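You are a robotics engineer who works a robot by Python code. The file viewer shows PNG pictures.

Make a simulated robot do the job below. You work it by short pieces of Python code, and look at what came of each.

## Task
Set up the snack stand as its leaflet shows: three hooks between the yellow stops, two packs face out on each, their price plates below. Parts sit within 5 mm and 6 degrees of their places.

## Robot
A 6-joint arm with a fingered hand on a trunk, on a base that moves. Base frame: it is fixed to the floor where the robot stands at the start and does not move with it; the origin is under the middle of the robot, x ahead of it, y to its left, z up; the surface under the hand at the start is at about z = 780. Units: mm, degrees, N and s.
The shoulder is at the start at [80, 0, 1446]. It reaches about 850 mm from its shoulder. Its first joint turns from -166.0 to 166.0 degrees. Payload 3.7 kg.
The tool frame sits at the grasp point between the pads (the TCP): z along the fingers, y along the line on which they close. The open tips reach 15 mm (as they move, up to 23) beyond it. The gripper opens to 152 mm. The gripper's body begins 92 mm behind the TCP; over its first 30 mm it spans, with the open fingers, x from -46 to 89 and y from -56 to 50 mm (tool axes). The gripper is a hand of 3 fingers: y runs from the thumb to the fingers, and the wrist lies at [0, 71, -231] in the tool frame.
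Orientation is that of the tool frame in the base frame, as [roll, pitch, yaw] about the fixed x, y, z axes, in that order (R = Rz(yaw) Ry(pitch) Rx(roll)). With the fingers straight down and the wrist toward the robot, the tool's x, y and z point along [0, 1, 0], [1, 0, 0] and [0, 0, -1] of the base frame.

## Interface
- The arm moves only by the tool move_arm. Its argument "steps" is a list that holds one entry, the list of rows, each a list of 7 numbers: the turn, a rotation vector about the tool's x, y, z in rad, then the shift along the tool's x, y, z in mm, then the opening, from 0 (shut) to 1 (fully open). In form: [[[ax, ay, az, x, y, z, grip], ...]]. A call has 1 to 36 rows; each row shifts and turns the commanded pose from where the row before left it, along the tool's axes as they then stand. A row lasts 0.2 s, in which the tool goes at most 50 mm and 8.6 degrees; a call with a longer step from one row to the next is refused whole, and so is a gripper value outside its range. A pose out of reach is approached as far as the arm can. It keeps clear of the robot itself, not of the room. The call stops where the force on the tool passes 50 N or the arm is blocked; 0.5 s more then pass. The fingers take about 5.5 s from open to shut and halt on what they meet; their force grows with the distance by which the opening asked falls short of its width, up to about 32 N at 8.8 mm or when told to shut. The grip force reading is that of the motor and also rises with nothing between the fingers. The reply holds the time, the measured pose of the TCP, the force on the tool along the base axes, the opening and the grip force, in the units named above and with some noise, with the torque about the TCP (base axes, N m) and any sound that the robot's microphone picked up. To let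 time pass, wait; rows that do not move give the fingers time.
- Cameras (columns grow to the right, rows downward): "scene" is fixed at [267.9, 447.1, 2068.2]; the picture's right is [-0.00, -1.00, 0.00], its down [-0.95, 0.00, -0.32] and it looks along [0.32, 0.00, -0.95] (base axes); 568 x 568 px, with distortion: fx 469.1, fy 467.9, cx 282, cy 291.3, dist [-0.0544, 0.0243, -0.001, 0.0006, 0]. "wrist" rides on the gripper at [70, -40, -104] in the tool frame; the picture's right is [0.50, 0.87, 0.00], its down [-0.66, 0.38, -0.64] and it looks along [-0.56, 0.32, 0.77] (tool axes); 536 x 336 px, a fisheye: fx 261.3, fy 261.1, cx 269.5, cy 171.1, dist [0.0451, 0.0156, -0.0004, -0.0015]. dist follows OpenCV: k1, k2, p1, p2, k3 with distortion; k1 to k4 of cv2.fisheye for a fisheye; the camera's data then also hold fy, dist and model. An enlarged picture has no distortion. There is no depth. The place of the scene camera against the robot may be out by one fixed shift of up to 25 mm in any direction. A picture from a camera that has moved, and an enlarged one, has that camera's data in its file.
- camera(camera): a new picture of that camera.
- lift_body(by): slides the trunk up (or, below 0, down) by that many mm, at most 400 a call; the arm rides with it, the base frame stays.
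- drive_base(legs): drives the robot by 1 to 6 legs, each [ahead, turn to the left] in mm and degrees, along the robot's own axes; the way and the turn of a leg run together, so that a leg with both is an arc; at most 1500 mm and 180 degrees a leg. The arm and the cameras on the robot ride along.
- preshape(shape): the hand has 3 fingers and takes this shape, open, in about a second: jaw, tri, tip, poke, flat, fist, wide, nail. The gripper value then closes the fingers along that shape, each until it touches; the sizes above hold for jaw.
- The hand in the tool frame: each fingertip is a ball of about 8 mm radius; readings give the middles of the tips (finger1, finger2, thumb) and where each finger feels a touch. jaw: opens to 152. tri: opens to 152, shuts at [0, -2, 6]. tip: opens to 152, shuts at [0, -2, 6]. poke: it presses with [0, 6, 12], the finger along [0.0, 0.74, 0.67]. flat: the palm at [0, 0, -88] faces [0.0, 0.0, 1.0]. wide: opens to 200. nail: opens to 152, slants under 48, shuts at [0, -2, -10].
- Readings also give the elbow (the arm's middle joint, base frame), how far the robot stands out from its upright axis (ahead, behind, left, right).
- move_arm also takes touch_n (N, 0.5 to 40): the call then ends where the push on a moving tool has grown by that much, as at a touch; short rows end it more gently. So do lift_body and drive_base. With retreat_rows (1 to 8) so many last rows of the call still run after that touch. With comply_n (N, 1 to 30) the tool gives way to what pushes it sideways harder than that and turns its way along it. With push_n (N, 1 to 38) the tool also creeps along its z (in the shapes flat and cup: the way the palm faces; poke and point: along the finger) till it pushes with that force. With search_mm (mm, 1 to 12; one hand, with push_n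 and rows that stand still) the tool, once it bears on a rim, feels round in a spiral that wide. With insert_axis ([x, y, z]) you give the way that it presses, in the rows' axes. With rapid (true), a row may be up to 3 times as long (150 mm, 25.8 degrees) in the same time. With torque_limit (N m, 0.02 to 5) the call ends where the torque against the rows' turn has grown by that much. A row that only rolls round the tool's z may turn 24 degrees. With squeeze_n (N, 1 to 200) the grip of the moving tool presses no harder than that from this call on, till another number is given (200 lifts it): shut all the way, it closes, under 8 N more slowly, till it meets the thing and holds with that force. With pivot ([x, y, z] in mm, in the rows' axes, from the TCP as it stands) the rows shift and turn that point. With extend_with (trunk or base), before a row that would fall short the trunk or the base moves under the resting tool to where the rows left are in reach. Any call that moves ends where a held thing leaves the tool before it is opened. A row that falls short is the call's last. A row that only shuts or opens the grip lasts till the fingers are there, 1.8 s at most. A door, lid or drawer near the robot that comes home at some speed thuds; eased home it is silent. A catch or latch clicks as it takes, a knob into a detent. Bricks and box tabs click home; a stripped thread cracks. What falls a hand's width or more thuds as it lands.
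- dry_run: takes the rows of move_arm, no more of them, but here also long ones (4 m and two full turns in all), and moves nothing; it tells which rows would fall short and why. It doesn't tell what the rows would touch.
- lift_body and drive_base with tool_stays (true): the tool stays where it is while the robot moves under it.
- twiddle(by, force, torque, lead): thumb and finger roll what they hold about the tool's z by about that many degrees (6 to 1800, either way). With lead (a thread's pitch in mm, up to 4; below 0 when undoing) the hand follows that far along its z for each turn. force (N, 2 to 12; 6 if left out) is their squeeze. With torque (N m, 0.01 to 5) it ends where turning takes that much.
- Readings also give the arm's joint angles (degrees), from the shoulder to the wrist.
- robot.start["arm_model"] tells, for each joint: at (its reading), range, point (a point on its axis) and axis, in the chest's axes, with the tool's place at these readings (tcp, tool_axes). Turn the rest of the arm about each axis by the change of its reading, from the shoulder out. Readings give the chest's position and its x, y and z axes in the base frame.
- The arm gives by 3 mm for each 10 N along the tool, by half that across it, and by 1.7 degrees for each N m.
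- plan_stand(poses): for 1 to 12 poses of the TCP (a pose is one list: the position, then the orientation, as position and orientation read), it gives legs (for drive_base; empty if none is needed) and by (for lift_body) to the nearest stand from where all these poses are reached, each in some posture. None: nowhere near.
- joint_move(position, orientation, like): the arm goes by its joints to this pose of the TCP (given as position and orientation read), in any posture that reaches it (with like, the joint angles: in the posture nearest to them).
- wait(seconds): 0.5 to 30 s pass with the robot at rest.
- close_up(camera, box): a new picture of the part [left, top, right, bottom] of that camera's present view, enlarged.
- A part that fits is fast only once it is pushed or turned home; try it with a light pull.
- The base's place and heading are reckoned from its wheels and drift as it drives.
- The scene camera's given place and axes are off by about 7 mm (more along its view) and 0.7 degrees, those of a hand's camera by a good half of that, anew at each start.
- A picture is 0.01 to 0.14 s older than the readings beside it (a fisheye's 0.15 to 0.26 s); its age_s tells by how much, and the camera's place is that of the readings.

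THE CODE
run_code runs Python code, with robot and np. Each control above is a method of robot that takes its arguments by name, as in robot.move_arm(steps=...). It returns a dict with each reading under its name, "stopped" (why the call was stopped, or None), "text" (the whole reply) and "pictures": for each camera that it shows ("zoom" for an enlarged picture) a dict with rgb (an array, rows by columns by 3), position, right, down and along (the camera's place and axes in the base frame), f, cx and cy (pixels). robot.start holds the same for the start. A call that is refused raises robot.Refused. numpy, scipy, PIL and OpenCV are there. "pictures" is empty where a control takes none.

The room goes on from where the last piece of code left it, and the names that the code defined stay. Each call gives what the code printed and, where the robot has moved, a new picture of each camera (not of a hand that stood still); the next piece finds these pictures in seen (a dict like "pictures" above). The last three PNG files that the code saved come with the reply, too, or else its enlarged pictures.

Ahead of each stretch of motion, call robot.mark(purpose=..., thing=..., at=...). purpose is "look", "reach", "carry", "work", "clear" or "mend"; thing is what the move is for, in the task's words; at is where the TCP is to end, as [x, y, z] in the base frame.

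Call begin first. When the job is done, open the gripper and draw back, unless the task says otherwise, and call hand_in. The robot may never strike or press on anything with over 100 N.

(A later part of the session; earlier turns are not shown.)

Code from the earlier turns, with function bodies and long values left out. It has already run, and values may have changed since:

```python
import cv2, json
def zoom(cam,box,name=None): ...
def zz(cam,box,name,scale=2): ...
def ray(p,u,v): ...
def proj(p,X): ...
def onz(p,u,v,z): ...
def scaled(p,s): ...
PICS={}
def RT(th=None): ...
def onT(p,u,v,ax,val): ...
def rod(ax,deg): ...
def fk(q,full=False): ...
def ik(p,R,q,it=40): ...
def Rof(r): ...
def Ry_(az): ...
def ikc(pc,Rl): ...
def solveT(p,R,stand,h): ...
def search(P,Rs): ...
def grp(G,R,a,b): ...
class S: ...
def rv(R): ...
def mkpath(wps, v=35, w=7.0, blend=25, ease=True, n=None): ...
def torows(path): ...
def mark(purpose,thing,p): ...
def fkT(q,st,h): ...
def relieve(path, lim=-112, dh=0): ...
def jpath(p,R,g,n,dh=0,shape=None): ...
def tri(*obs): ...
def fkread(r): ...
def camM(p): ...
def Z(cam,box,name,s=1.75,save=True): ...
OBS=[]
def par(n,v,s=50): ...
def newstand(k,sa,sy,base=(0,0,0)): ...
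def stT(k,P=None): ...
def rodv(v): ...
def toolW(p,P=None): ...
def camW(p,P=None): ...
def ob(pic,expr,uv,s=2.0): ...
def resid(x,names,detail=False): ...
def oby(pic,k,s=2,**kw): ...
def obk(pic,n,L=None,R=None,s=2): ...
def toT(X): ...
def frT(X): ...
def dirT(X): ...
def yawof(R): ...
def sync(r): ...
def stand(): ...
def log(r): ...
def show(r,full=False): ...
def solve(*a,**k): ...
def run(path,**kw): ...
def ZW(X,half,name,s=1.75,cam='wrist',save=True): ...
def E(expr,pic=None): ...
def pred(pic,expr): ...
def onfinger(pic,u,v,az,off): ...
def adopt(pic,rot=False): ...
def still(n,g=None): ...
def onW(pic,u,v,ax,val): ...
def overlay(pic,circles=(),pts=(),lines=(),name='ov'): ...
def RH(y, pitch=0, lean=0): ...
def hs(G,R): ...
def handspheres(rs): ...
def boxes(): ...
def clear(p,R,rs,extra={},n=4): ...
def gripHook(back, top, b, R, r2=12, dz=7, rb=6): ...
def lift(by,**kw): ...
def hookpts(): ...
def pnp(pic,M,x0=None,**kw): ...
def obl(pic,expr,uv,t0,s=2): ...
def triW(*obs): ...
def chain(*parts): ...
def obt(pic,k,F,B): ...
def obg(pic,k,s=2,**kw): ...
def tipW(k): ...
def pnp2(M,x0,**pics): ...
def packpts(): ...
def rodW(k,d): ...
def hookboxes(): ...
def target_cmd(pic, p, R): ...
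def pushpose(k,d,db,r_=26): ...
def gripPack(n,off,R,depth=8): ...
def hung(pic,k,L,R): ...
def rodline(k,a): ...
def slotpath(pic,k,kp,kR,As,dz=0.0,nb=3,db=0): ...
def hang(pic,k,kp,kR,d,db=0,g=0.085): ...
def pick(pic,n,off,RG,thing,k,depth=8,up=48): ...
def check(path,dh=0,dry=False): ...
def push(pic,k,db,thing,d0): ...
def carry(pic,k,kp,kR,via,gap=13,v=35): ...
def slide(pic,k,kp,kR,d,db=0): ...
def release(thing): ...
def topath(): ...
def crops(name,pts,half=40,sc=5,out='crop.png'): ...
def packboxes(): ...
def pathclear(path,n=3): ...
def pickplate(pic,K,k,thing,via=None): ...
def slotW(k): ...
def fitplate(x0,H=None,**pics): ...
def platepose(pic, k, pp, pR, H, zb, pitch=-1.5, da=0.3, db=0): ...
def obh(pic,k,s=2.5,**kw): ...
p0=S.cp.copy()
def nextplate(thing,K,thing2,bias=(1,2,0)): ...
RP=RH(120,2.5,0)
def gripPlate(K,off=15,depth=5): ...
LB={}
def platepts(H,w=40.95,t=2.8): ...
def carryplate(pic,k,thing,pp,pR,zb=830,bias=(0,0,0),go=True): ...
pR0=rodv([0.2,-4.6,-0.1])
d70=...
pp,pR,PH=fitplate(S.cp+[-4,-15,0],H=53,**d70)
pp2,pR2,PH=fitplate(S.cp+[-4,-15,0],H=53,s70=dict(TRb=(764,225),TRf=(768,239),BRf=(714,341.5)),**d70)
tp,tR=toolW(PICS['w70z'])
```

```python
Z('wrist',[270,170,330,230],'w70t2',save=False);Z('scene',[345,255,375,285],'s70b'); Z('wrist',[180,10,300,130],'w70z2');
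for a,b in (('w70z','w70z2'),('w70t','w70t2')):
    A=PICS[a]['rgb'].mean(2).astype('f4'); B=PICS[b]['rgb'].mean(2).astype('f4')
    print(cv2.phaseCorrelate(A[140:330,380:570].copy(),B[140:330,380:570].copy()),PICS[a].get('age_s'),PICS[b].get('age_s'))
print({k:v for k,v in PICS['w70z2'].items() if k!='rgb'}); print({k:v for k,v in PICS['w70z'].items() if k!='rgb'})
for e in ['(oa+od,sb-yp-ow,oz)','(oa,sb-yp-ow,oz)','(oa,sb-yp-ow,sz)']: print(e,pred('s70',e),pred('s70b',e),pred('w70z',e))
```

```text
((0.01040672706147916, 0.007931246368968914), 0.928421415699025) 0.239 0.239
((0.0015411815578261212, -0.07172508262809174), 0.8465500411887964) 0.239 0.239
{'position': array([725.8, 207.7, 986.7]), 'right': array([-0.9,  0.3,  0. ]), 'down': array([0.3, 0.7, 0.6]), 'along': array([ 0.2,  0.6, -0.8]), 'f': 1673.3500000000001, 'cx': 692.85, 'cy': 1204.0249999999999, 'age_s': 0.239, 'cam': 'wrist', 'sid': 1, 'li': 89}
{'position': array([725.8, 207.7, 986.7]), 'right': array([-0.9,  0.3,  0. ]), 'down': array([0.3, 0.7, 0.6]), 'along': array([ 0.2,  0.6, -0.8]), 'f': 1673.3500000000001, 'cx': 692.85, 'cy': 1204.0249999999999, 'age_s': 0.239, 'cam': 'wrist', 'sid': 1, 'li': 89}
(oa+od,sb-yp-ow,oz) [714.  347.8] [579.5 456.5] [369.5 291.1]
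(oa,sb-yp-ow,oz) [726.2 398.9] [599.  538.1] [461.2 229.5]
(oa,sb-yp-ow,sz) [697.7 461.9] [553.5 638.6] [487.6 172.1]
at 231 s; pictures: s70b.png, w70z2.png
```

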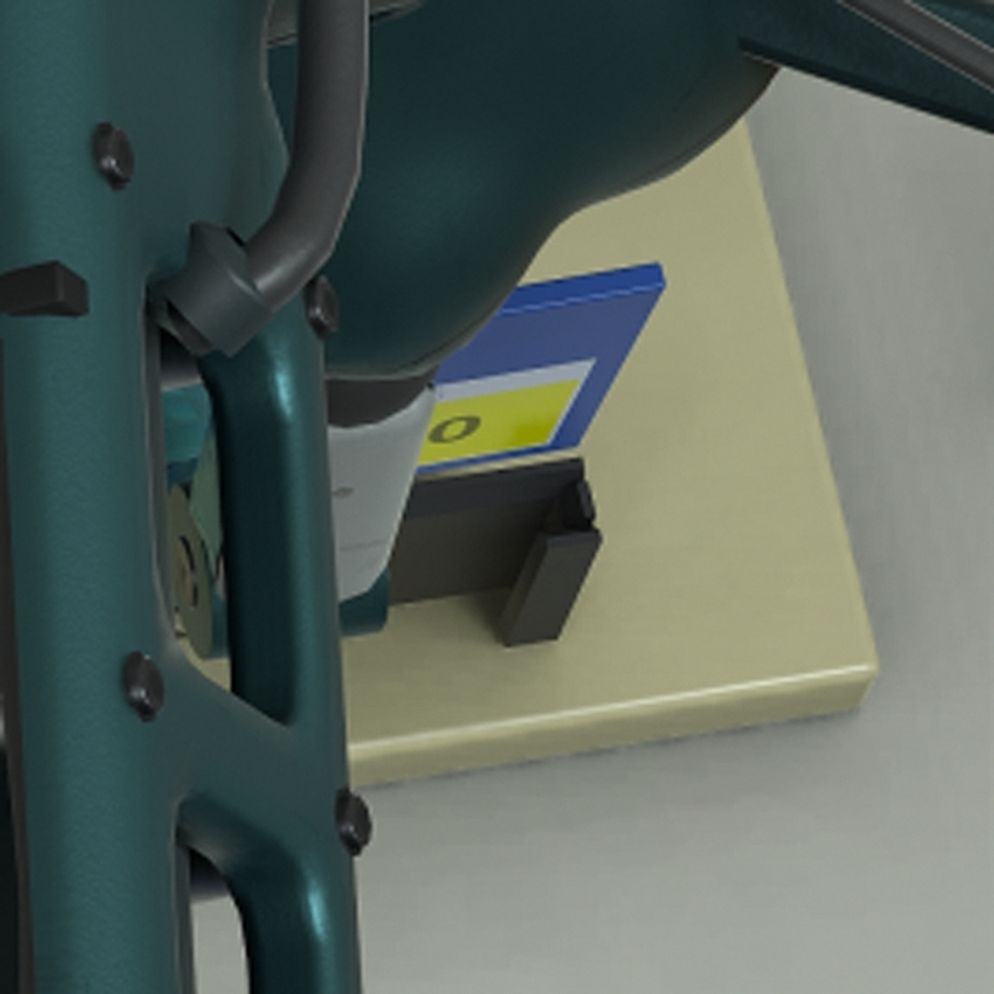

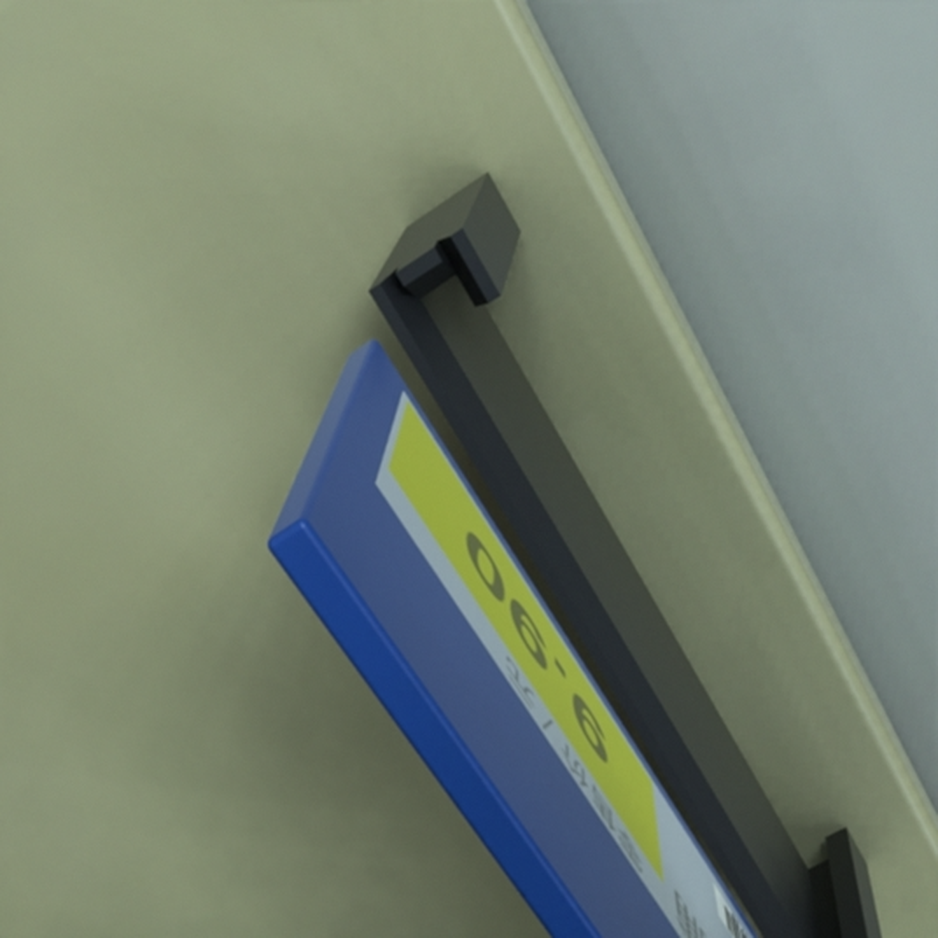

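```python
r=robot.wait(seconds=0.5); show(r)
Z('wrist',[270,170,330,230],'w71t',save=False);Z('scene',[320,255,380,300],'s71'); Z('wrist',[180,10,300,130],'w71z');
A=PICS['w70z']['rgb'].mean(2).astype('f4'); B=PICS['w71z']['rgb'].mean(2).astype('f4')
print(cv2.phaseCorrelate(A[140:330,380:570].copy(),B[140:330,380:570].copy()),PICS['s71'].get('age_s'))
A=PICS['s70']['rgb'].mean(2).astype('f4'); B=PICS['s71']['rgb'].mean(2).astype('f4')
print(cv2.phaseCorrelate(A[200:330,660:790].copy(),B[200:330,660:790].copy()))
```

```text
t 231.4 stop: None | cmd [781.3 161.5 883.9] yaw 120.2 F [ 0.9  0.6 -0.6] M [0.0, 0.0, -0.01] w 2.9 gf 16.1 h 1468.7
   q [74.9, 12.2, 0.0, 79.1, -32.7, -67.6, -123.2] tips [[9.1, 4.5, 7.5], [-6.3, 3.0, 4.9], [0.1, -7.7, 4.5]] {'mean force': [-0.39, 0.15, 0.14], 'touch': [[4.9, 2.9, 6.4], [-2.0, 2.9, 6.0], [0.9, -2.4, 5.0]]}
   vs cmd: tcp [ 1.9 -2.1 -0.6] [0.01, -0.31, 0.34] cam [ 0.8 -1.9 -1.9] [0.09, -0.35, 0.26] fk [ 2.1 -1.  -1.3] [0.01, -0.36, 0.32]
((3.0754482670051146, 2.170819067510479), -0.04459393686718411) 0.046
((-0.03170291969185257, 0.2272331462991133), 0.7531500080877861)
at 231 s; pictures: scene, wrist, s71.png, w71z.png
```

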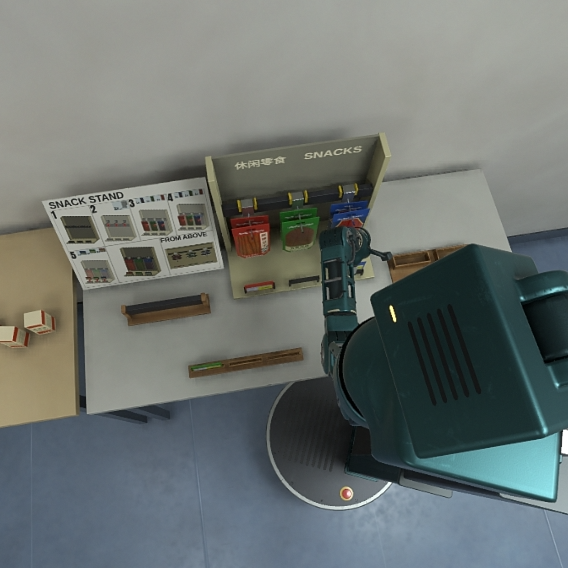

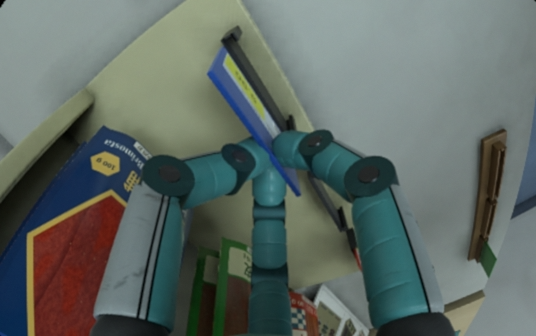

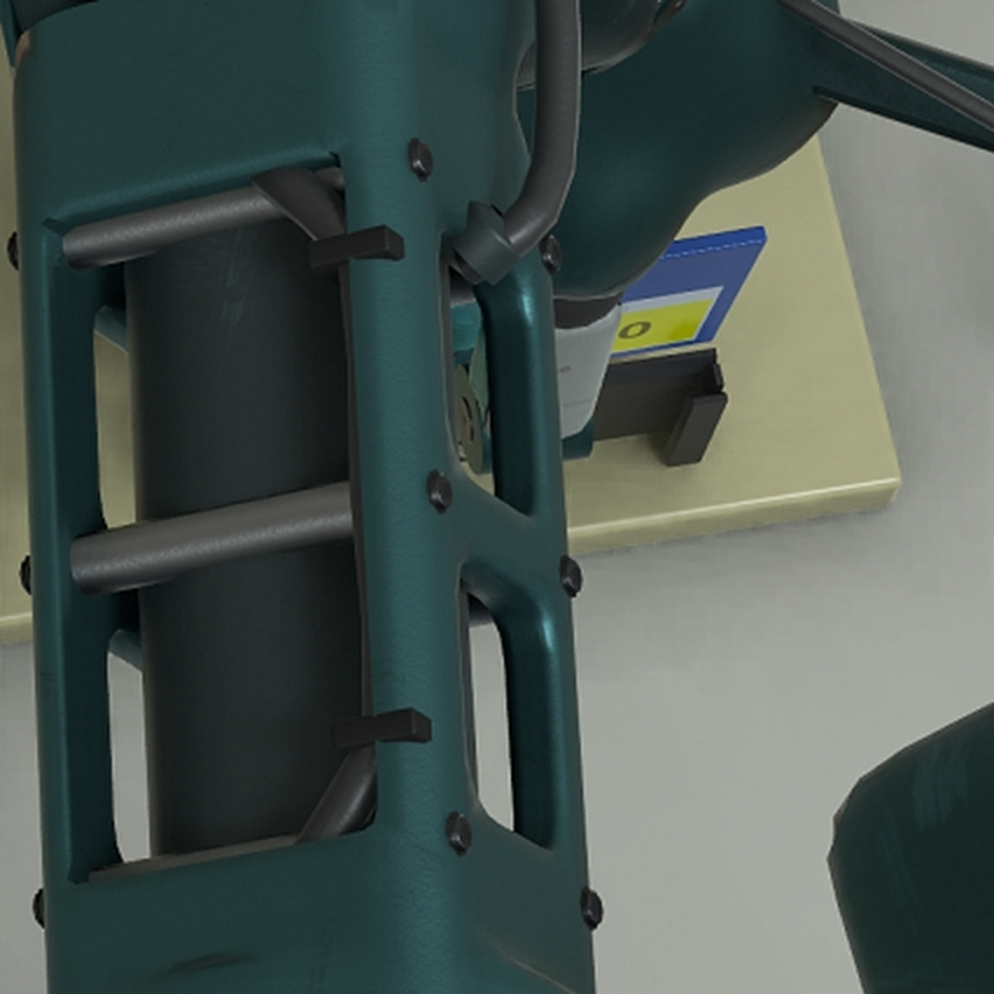

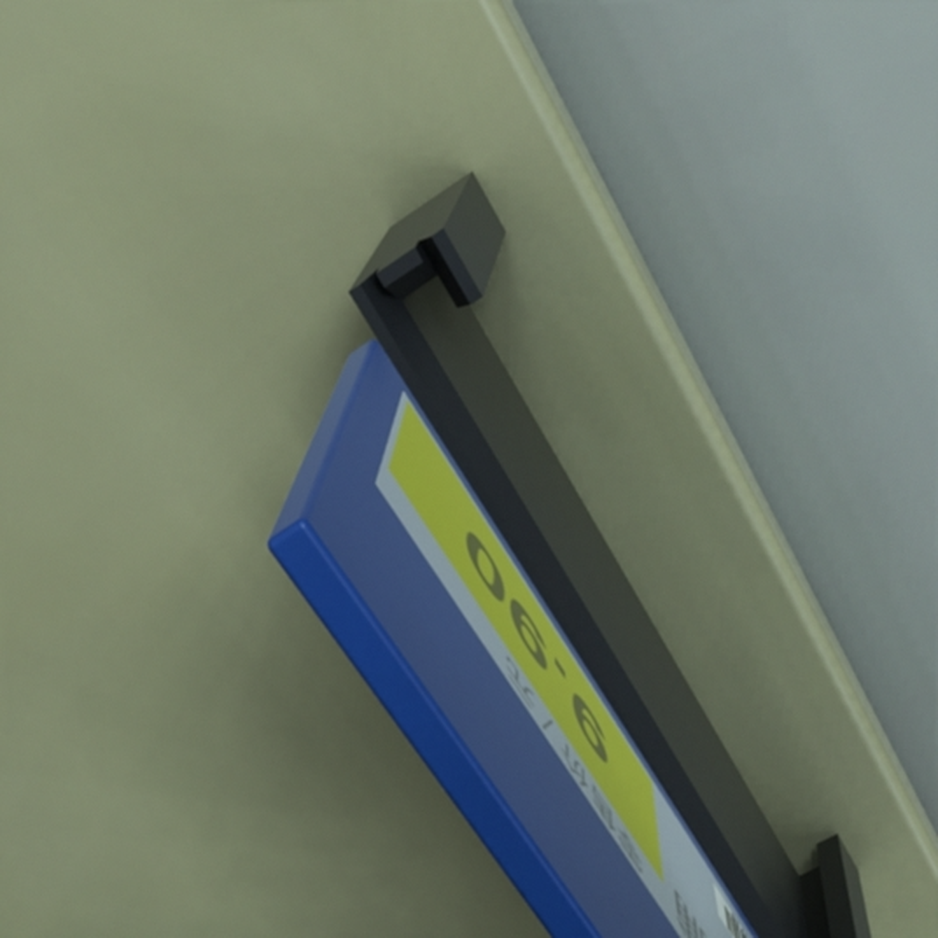

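```python
obh('w71z',0,tb=(348.5,292),tf=(443,230),bf=(472,171),bi=(506,231),Li=(838,834),Lb=(858,869))
OBS[:]=[o for o in OBS if o[0] not in ('w70z','w70t')]
solve(('o','sz','sb','yp'))
d71=dict(w71z=d70['w70z'],w71t=d70['w70t'])
pp,pR,PH=fitplate(S.cp+[-4,-15,0],H=53,**d71)
pp2,pR2,PH=fitplate(S.cp+[-4,-15,0],H=53,s71=dict(TRb=(763,225),TRf=(767,239),BRf=(713,341.5)),**d71)
tp,tR=toolW(PICS['w71z']); print('slot',slotW(0),'tool',tp,np.round(tR[:,2],3).tolist(),clear(tp,tR,(7,7,7),packboxes(),2))
for zb in (826,810,791):
    (p,R),(pt_,Rt)=platepose('w71z',0,pp2,pR2,PH,zb,-2.3,0.2); print(p,np.round(Rt[:,2],3).tolist(),clear(pt_,Rt,(7,7,7),packboxes(),2))
```

```text
chi2 582.6 n 1310
sb=274.7(0.5), sz=791.0(0.7), sback=968.8(0.7), yp=130.12, oa=772.4(0.5), ow=44.51, oz=821.8(0.7), od=9.70
  bad w4 (ha,hb1-hw,hz) [-3.   5.2]
  bad w9 (ha,hb1-hw,hz) [-1.3  5. ]
  bad w42 (sf,sb-sw,sz) [2.5 8. ]
  bad w52 (sf,sb-sw,sz) [3.  7.6]
top [778.2 143.8 882.9] rot [ 0.2 -3.2  0.9] H,w,t [52.99, 40.87, 2.8] sd [0.1 0.1 0.2 0.1 0.1 0.1 0.1 0.1 0.1] res [0.2, -0.3, -0.1, 0.2, 0.4, -0.5, -0.3, 0.1, -0.2, 0.3, -0.0, 0.2, -0.1, 0.1, 0.1, -0.1, -0.1, -0.5, -0.0]
bottom R/M/L [array([781.8, 103. , 829.8]), array([781.1, 144. , 830. ]), array([780.5, 185. , 830.1])]
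top [778.  143.7 883.3] rot [ 0.1 -3.2  0.8] H,w,t [52.95, 40.81, 2.78] sd [0.1 0.1 0.2 0.1 0.1 0.1 0.1 0.1 0.1] res [-1.4, 0.0, -1.6, 1.0, -3.2, 0.4, 0.1, -0.3, -0.1, 0.2, -0.0, -1.1, -0.7, -0.5, -0.6, -0.4, -0.6, -0.8, 0.3, 1.0, 0.5, 0.8, -0.5, -0.9, -0.1]
bottom R/M/L [array([781.7, 102.8, 830.3]), array([781. , 143.8, 830.4]), array([780.4, 184.8, 830.5])]
slot [777.3 144.6 821.8] tool [782.3 159.2 881. ] [-0.011, -0.0, -1.0] [('tip0', (7.7, 'body')), ('rod0', (19.0, 'body'))]
[778.8 162.3 879.5] [-0.027, -0.002, -1.0] [('tip0', (8.0, 'body')), ('rod0', (19.3, 'body'))]
[778.8 162.3 863.5] [-0.027, -0.002, -1.0] [('tip0', (10.2, 'wrist')), ('rod0', (20.6, 'body'))]
[778.8 162.3 844.5] [-0.027, -0.002, -1.0] [('tip0', (13.4, 'wrist')), ('rod0', (23.9, 'wrist'))]
at 231 s; pictures: none, as the robot has not moved
```

```python
(p,R),_=platepose('w71z',0,pp2,pR2,PH,824.8,-2.3,0.1,-0.1)
r=run(chain(lambda:mkpath([(p,R,None)],n=3),lambda:still(1)))
Z('wrist',[270,170,330,230],'w72t',save=False);Z('scene',[320,255,380,300],'s72'); Z('wrist',[180,10,300,130],'w72z');
```

```text
t 232.3 stop: None | cmd [778.7 162.2 878.3] yaw 119.4 F [ 0.  -0.3 -1.1] M [0.02, -0.0, -0.04] w 2.9 gf 16.2 h 1468.7
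   q [74.6, 12.5, 0.0, 77.7, -33.6, -68.0, -122.0] tips [[9.1, 4.5, 7.5], [-6.3, 3.0, 4.9], [0.1, -7.7, 4.5]] {'touch': [[5.3, 3.0, 6.6], [-2.4, 2.8, 6.2], [0.9, -2.8, 4.9]]}
   vs cmd: tcp [-0.  -2.6  0.4] [-0.32, -0.48, 0.29] cam [ 0.2 -2.3  2.1] [-0.13, -0.59, 0.32] fk [ 1.6 -1.6 -0.4] [-0.17, -0.41, 0.31]
at 232 s; pictures: scene, wrist, s72.png, w72z.png
```

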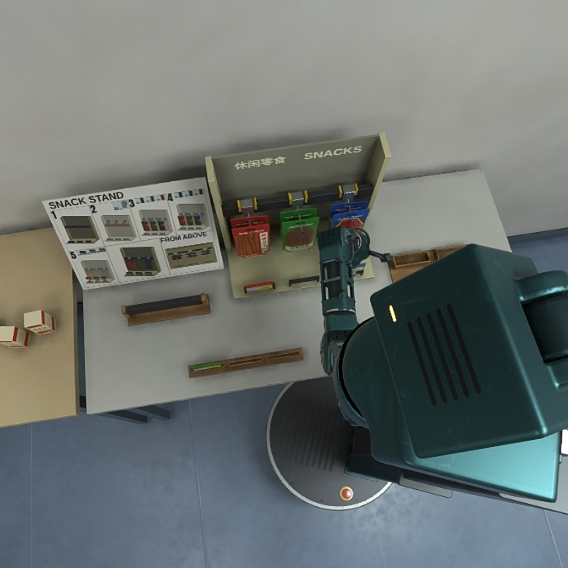

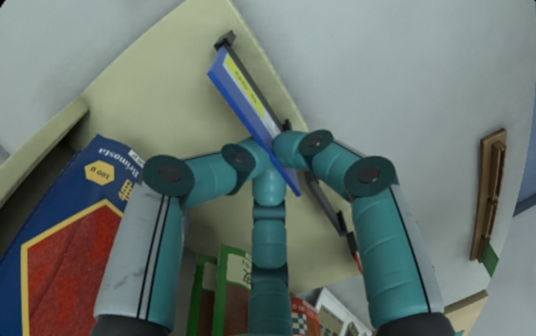

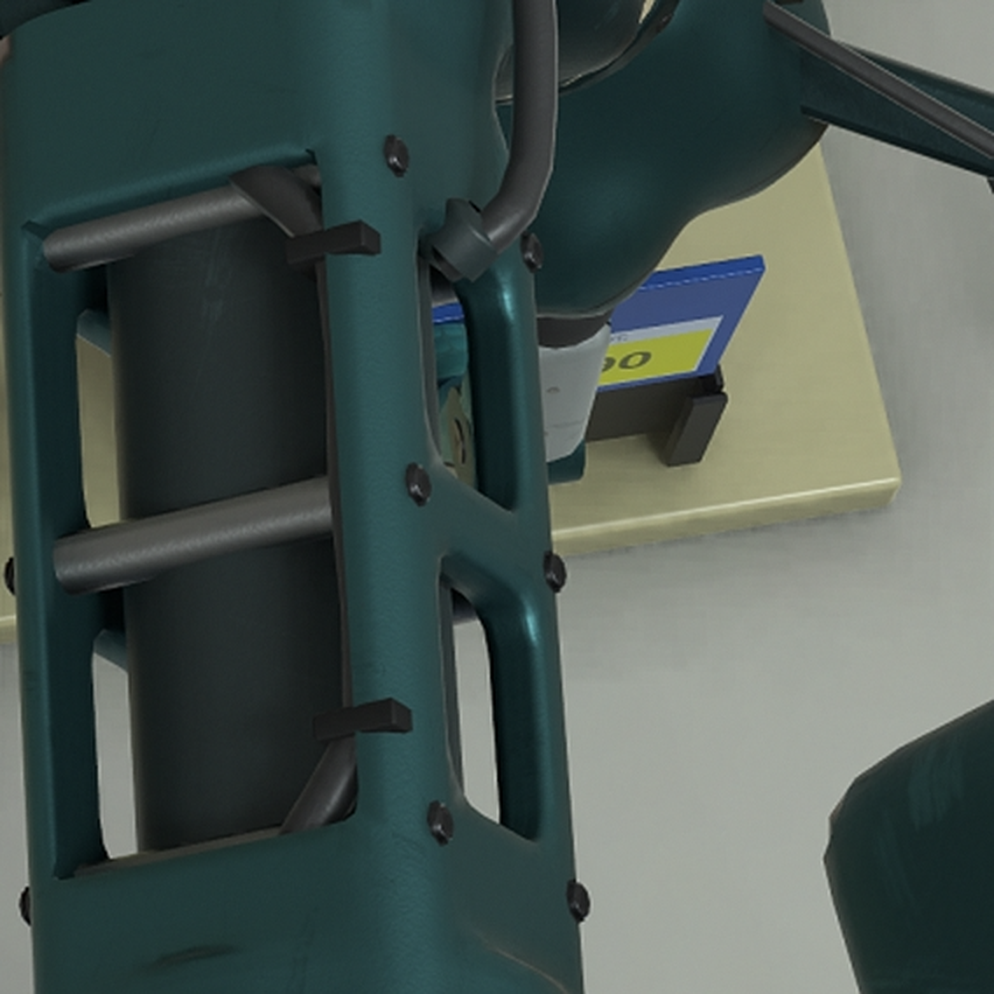

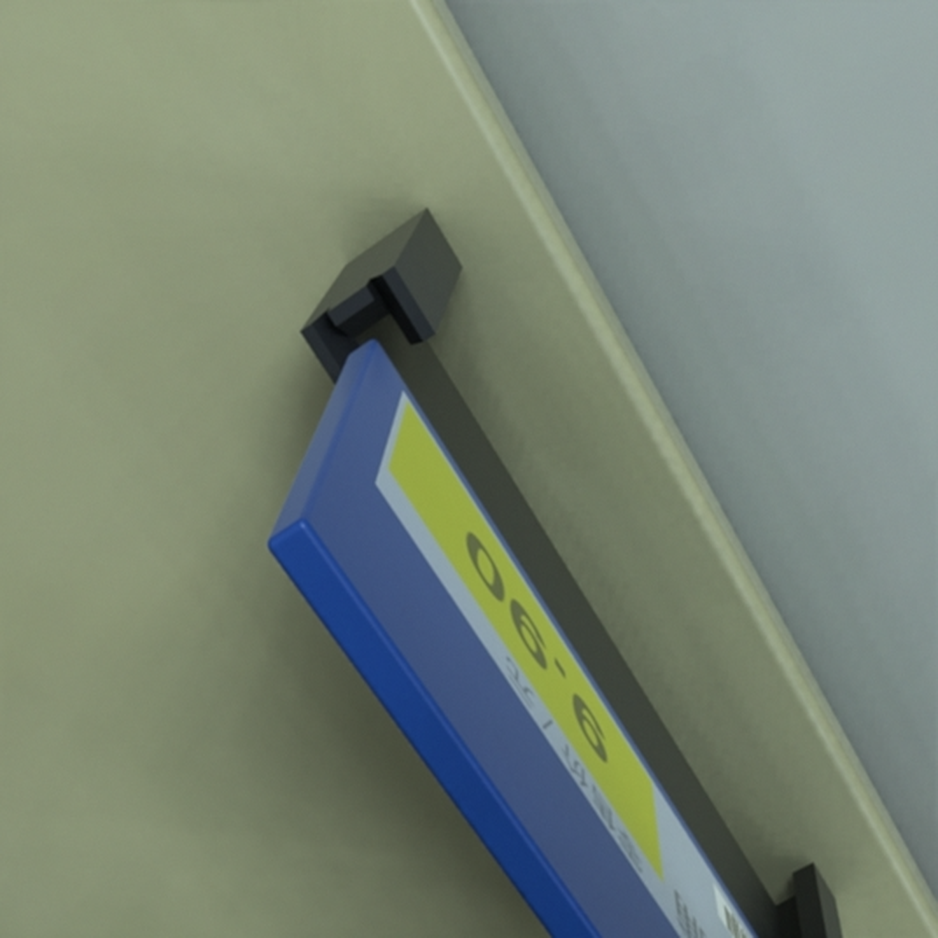

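```python
obh('w72z',0,tb=(300,332),tf=(394,267),bf=(427,207),bi=(463,267),Li=(813,863),Lb=(835,898))
solve(('o','sz','sb','yp'))
d72=dict(w72z=d70['w70z'],w72t=d70['w70t'])
pp,pR,PH=fitplate(S.cp+[-4,-15,0],H=53,**d72)
pp2,pR2,PH=fitplate(S.cp+[-4,-15,0],H=53,s72=dict(TRb=(761.5,254),TRf=(765.5,268),BRf=(713,373.5)),**d72)
print(slotW(0))
```

```text
chi2 592.1 n 1322
sb=274.7(0.5), sz=791.2(0.7), sback=968.8(0.7), yp=130.12, oa=772.4(0.5), ow=44.54, oz=821.9(0.7), od=9.76
  bad hold1 (oa,sb+yp-ow,oz) [0.2 5.1]
  bad w4 (ha,hb1-hw,hz) [-3.   5.2]
  bad w9 (ha,hb1-hw,hz) [-1.3  5. ]
  bad w42 (sf,sb-sw,sz) [2.6 8.2]
  bad w52 (sf,sb-sw,sz) [3.1 7.7]
top [774.7 144.1 880.1] rot [-0.2 -2.5  0.1] H,w,t [52.99, 40.87, 2.8] sd [0.1 0.1 0.2 0.1 0.1 0.1 0.1 0.1 0.1] res [0.2, -0.3, -0.1, 0.1, 0.4, -0.5, -0.3, 0.1, -0.2, 0.3, -0.0, 0.2, -0.1, 0.1, 0.1, -0.1, -0.1, -0.5, -0.0]
bottom R/M/L [array([777.1, 102.9, 827.3]), array([777. , 143.9, 827.2]), array([776.9, 184.9, 827. ])]
top [774.7 144.1 880.2] rot [-0.2 -2.5  0.1] H,w,t [52.98, 40.86, 2.79] sd [0.1 0.1 0.2 0.1 0.1 0.1 0.1 0.1 0.1] res [-0.2, -0.4, -0.5, 0.6, -1.1, -0.4, 0.1, -0.3, -0.1, 0.2, 0.3, -0.7, -0.3, -0.1, -0.3, 0.1, -0.1, -0.1, -0.0, 0.3, 0.2, 0.1, -0.2, -0.6, -0.0]
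bottom R/M/L [array([777. , 102.9, 827.4]), array([777. , 143.9, 827.3]), array([776.9, 184.9, 827.1])]
[777.3 144.6 821.9]
at 232 s; pictures: none, as the robot has not moved
```

```python
def insert(da,db,T):
    global p0
    p0=S.cp.copy()+[da,db,0]
    zs=[1.5,4.5,8.5]+list(np.linspace(8.5,T-5,5)[1:])+[T-2.3,T-.5,T+1,T+2.3,T+3.4,T+4.5]
    path=[(p0-[0,0,z],S.cR,0.0) for z in zs]; check(path)
    r=robot.move_arm(steps=[torows(path)],touch_n=4); S.cp=path[-1][0].copy(); show(r)
    if r['stopped']: S.cp=np.array([p0[0],p0[1],S.mp[2]])
    print('travel',S.mp-p0); return r
r=insert(0.4,0.7,36)
Z('wrist',[270,170,330,230],'w73t');Z('scene',[320,255,380,300],'s73'); Z('wrist',[180,10,300,130],'w73z');
```

```text
rows 13 min margin 31.2 at row 12 [  74.3   14.2    0.    66.4  -36.1  -60.9 -115.7] last [  74.3   14.2    0.    66.4  -36.1  -60.9 -115.7] 545
t 235.2 stop: stopped in row 12: the force on the tool changed by as much as was asked; the commanded pose now lies on the row's line, as far along as the tool got | cmd [779.1 162.9 837.8] yaw 119.4 F [ 2.2 -0.7  1.2] M [0.01, -0.0, -0.01] w 3.1 gf 16.0 h 1469.6
   q [74.4, 14.0, 0.0, 67.6, -36.1, -61.0, -116.3] tips [[9.1, 4.5, 7.5], [-6.3, 3.0, 4.9], [0.1, -7.7, 4.5]] {'touch': [[5.1, 2.6, 5.7], [-2.0, 3.1, 7.0], [1.0, -2.6, 5.1]], 'stopped in row 12': "the force on the tool changed by as much as was asked; the commanded pose now lies on the row's line, as far along as the tool got"}
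   vs cmd: tcp [ 1.4 -1.8  4.4] [-0.32, -0.48, 0.29] cam [ 0.4 -2.3  4.2] [-0.11, -0.46, 0.34] fk [ 1.1 -2.9  5.1] [-0.23, -0.45, 0.28]
travel [  1.   -2.3 -35.9]
at 235 s; pictures: scene, wrist, w73t.png, s73.png, w73z.png
```

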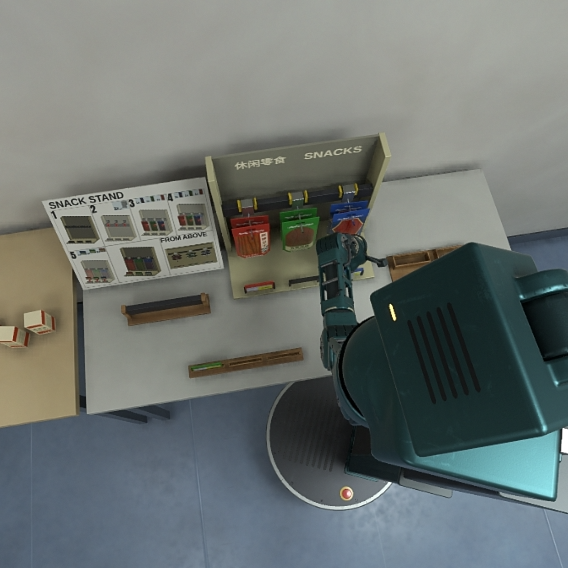

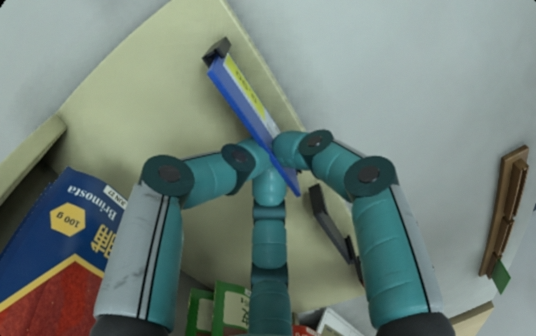

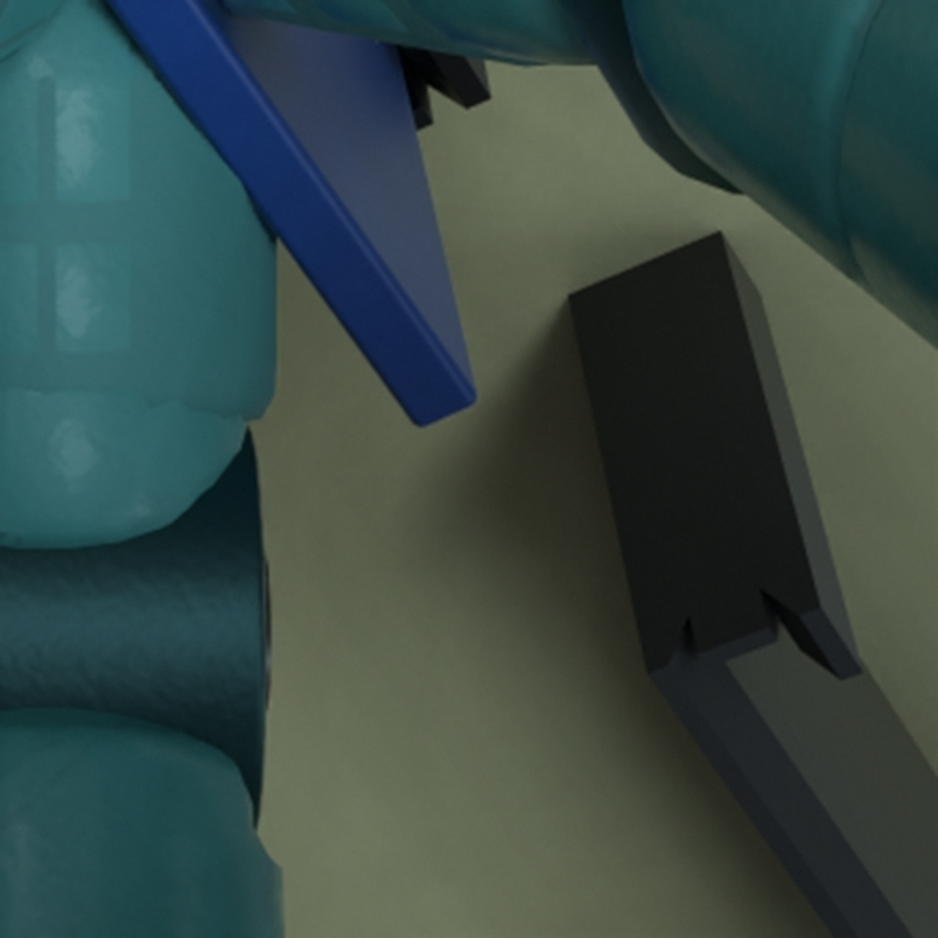

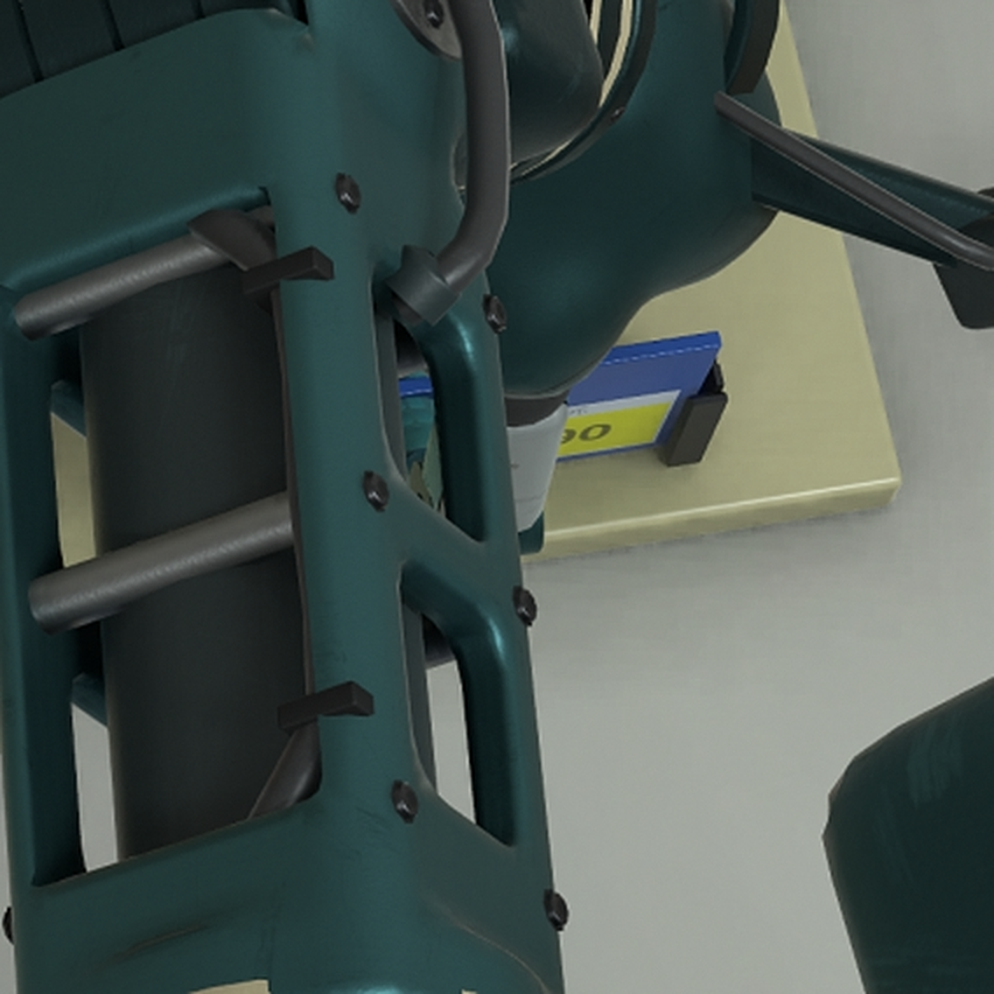

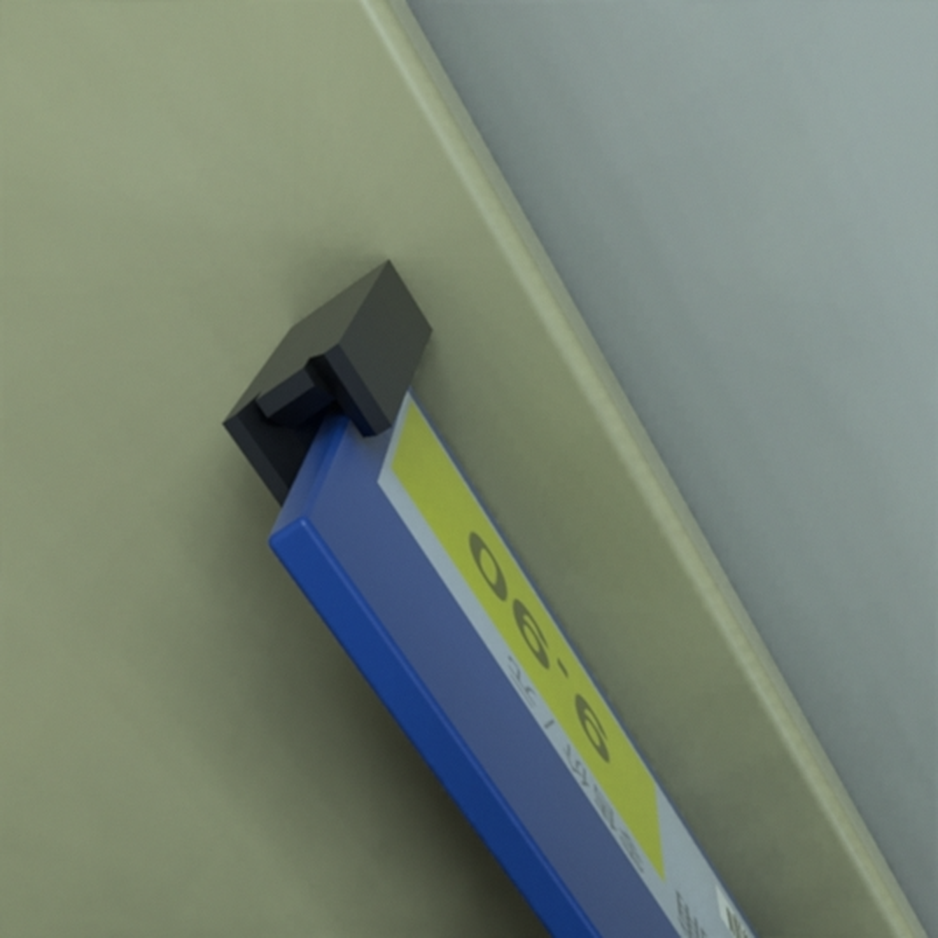

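```python
def nextplate(thing,K,thing2,bias=(0,3,0)):
    gp=gripPlate(K,depth=5)+np.array(bias)
    p1=chain(lambda:still(2,0.083),lambda:mkpath([(S.cp+[-1,0,24],None,None)],v=12))
    check(p1); print(pathclear(p1))
    keep=(S.cp,S.cR,S.g); S.cp,S.cR,S.g=p1[-1]
    try:
        p2=chain(lambda:mkpath([(S.cp+[-28,14,10],None,0.1),(gp+[16,-20,37],RP,0.2),(gp+[0,0,30],RP,0.2)],v=38,blend=40),lambda:[(gp+[0,0,28.5],RP,0.2),(gp+[0,0,28],RP,0.2)]); check(p2); print(pathclear(p2))
    finally: S.cp,S.cR,S.g=keep
    mark('clear',thing,p1[-1][0]); r=run(p1)
    if r['stopped']: return r
    mark('reach',thing2,gp); return run(p2)
r=nextplate('blue price plate',2,'green price plate')
Z('scene',[320,255,380,300],'s74'); Z('wrist',[105,5,435,335],'w74');
```

```text
rows 6 min margin 32.4 at row 0 [  74.1   14.1    0.    67.4  -35.9  -61.7 -116.1] last [  74.1   12.8    0.    74.6  -34.3  -66.6 -119.9] 525
[('tip0', (10.9, 'body', 5)), ('rod0', (21.2, 'body', 5)), ('pack0', (24.9, 'body', 0))]
rows 17 min margin 6.2 at row 12 [   2.    15.5    0.    72.5  -36.2 -108.8  -60.7] last [  -3.1   20.8    0.    62.4  -33.7 -107.6  -53.3] 554
[('tip0', (24.1, 'body', 0)), ('rod0', (34.9, 'body', 0)), ('pack0', (39.0, 'body', 0))]
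t 237.2 stop: None | cmd [778.1 162.9 866.3] yaw 119.4 F [-0.6 -0.3 -0.1] M [-0.01, 0.04, 0.0] w 12.2 gf 0.1 h 1468.5
   q [74.4, 12.8, 0.0, 74.9, -34.4, -65.9, -120.2] tips [[13.4, 6.9, 6.2], [-12.9, 7.2, 7.0], [0.3, -14.6, 6.5]] {}
   vs cmd: tcp [ 2.  -1.5  0.6] [-0.18, -0.51, 0.28] cam [ 0.7 -2.5 -0.1] [-0.18, -0.51, 0.35] fk [ 1.7 -3.3  0.7] [-0.28, -0.56, 0.31]
t 240.8 stop: None | cmd [575.3 598.1 868.2] yaw 120.0 F [ 0.6  0.6 -0.3] M [-0.0, -0.01, 0.0] w 29.4 gf 0.0 h 1468.5
   q [-3.1, 20.3, 0.0, 63.1, -33.8, -107.9, -53.3] tips [[19.8, 12.5, 6.3], [-20.4, 12.2, 6.8], [-0.3, -23.4, 6.0]] {}
   vs cmd: tcp [-0.1 -1.6 -1.1] [-0.03, -0.06, -0.16] cam [-1.6 -1.8 -1.5] [0.01, -0.1, -0.13] fk [-1.4 -2.7 -1.1] [-0.03, -0.11, -0.12]
at 241 s; pictures: scene, wrist, s74.png, w74.png
```

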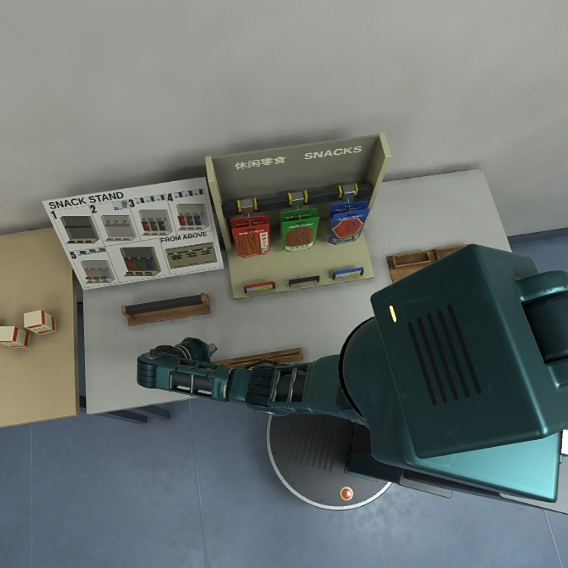

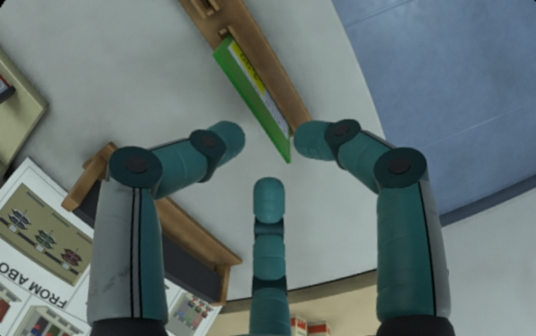

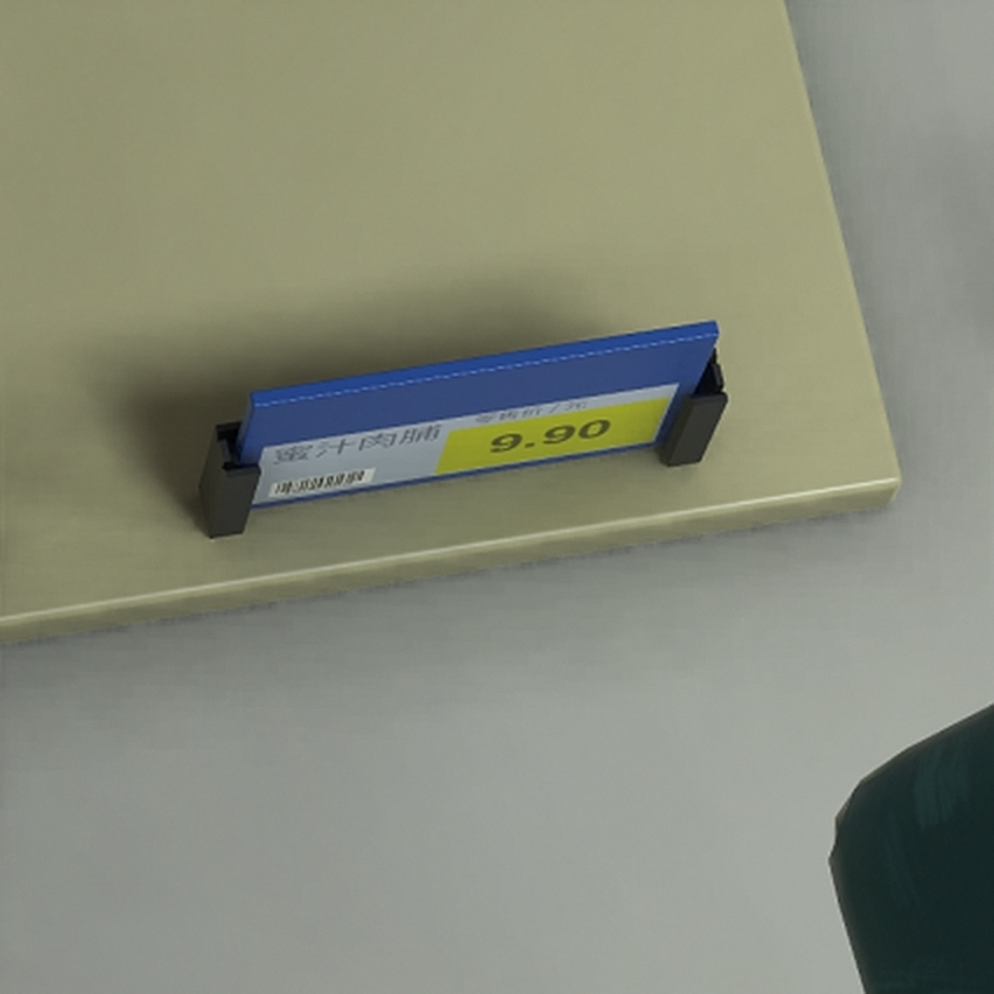

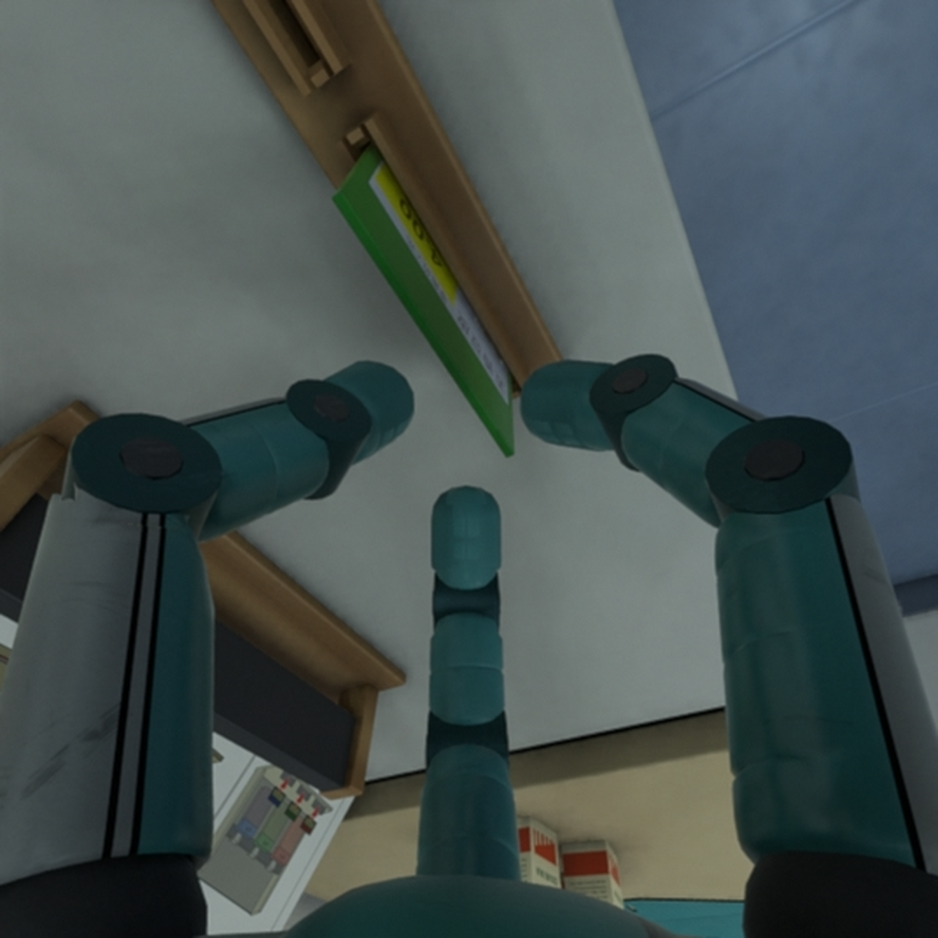

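```python
crops('w74',[(338,197),(510,453),(80,403)],half=30,sc=6)
L=[('(pa,pb2-pw,pz)',(341.5,192)),('(pa+pt,pb2-pw,pz)',(331,198.5)),('(pa,pb2+pw,pz)',(515,455)),('(pa+pt,pb2+pw,pz)',(506.5,458.5))]
for e,uv in L: print(e,pred('w74',e),uv); ob('w74',e,uv,1.5)
for e,uv in [('(ca,cb,tz)',(82,399)),('(ca,cL,cz)',(406,683))]: print(e,pred('w74',e),uv); ob('w74',e,uv,4)
solve(('pa','pb','pz'))
tp,tR=toolW(PICS['w74']); print(tp,tp-S.cp,gripPlate(2),rv(tR@S.cR.T))
print(target_cmd('w74',gripPlate(2),RP)[0]-S.cp)
```

```text
(pa,pb2-pw,pz) [349.6 193.2] (341.5, 192)
(pa+pt,pb2-pw,pz) [339.4 200. ] (331, 198.5)
(pa,pb2+pw,pz) [521.5 456.5] (515, 455)
(pa+pt,pb2+pw,pz) [513.1 460. ] (506.5, 458.5)
(ca,cb,tz) [ 79.2 400.1] (82, 399)
(ca,cL,cz) [410.2 683.6] (406, 683)
chi2 597.9 n 1334
pa=570.7(0.5), pz=839.4(0.8), pb0=369.6(0.5), pb1=474.8(0.6), pb2=579.9(0.6)
  bad hold1 (oa,sb+yp-ow,oz) [0.2 5.1]
  bad w4 (ha,hb1-hw,hz) [-3.   5.2]
  bad w9 (ha,hb1-hw,hz) [-1.3  5. ]
  bad w42 (sf,sb-sw,sz) [2.5 8.2]
  bad w52 (sf,sb-sw,sz) [3.1 7.7]
[572.3 597.1 867. ] [-3.  -0.9 -1.2] [575.4 594.9 840.2] [ 0.  -0.1 -0.1]
[  3.1  -2.2 -26.9]
at 241 s; pictures: crop.png
```

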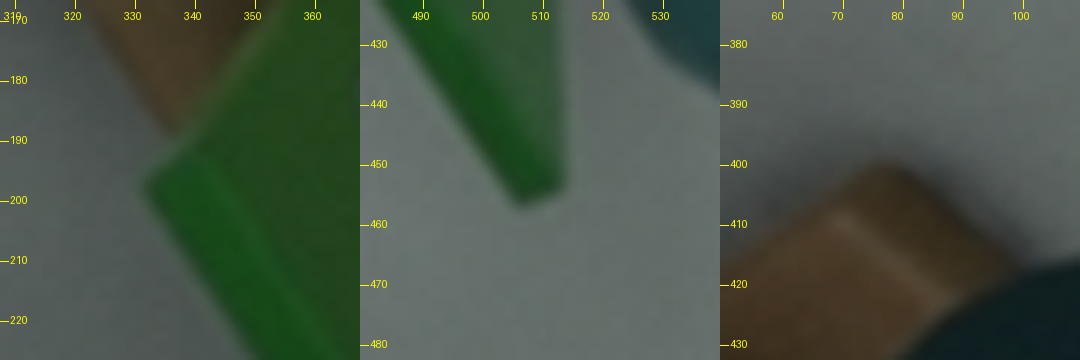

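```python
p,R=target_cmd('w74',gripPlate(2,depth=6.5),RP); p=p+[-1.2,0.7,0]
path=chain(lambda:mkpath([(p,R,None)],v=12),lambda:still(1),lambda:still(3,0.0)); check(path)
r=run(path,squeeze_n=16)
Z('wrist',[270,170,330,230],'w75t'); Z('wrist',[180,10,300,130],'w75z');
```

```text
rows 8 min margin 8.1 at row 0 [  -3.    21.     0.    61.3  -33.6 -106.9  -53. ] last [  -2.7   22.8    0.    52.8  -32.8 -101.1  -49.5] 573
t 243.9 stop: None | cmd [577.2 596.6 839.8] yaw 120.1 F [-0.7  0.1 -0.2] M [0.02, 0.02, 0.0] w 1.4 gf 15.9 h 1468.5
   q [-2.5, 22.0, 0.0, 54.0, -32.9, -101.4, -49.6] tips [[8.8, 5.1, 6.1], [-6.0, 2.7, 5.5], [0.2, -7.3, 4.9]] {'mean force': [-0.2, -0.2, -0.01], 'touch': [[5.0, 2.5, 6.0], None, None]}
   vs cmd: tcp [-1.1 -2.9 -0.6] [0.02, -0.12, -0.26] cam [-0.9 -5.2 -1.5] [0.04, -0.17, -0.22] fk [-0.1 -4.  -0.6] [0.03, -0.12, -0.25]
at 244 s; pictures: scene, wrist, w75t.png, w75z.png
```

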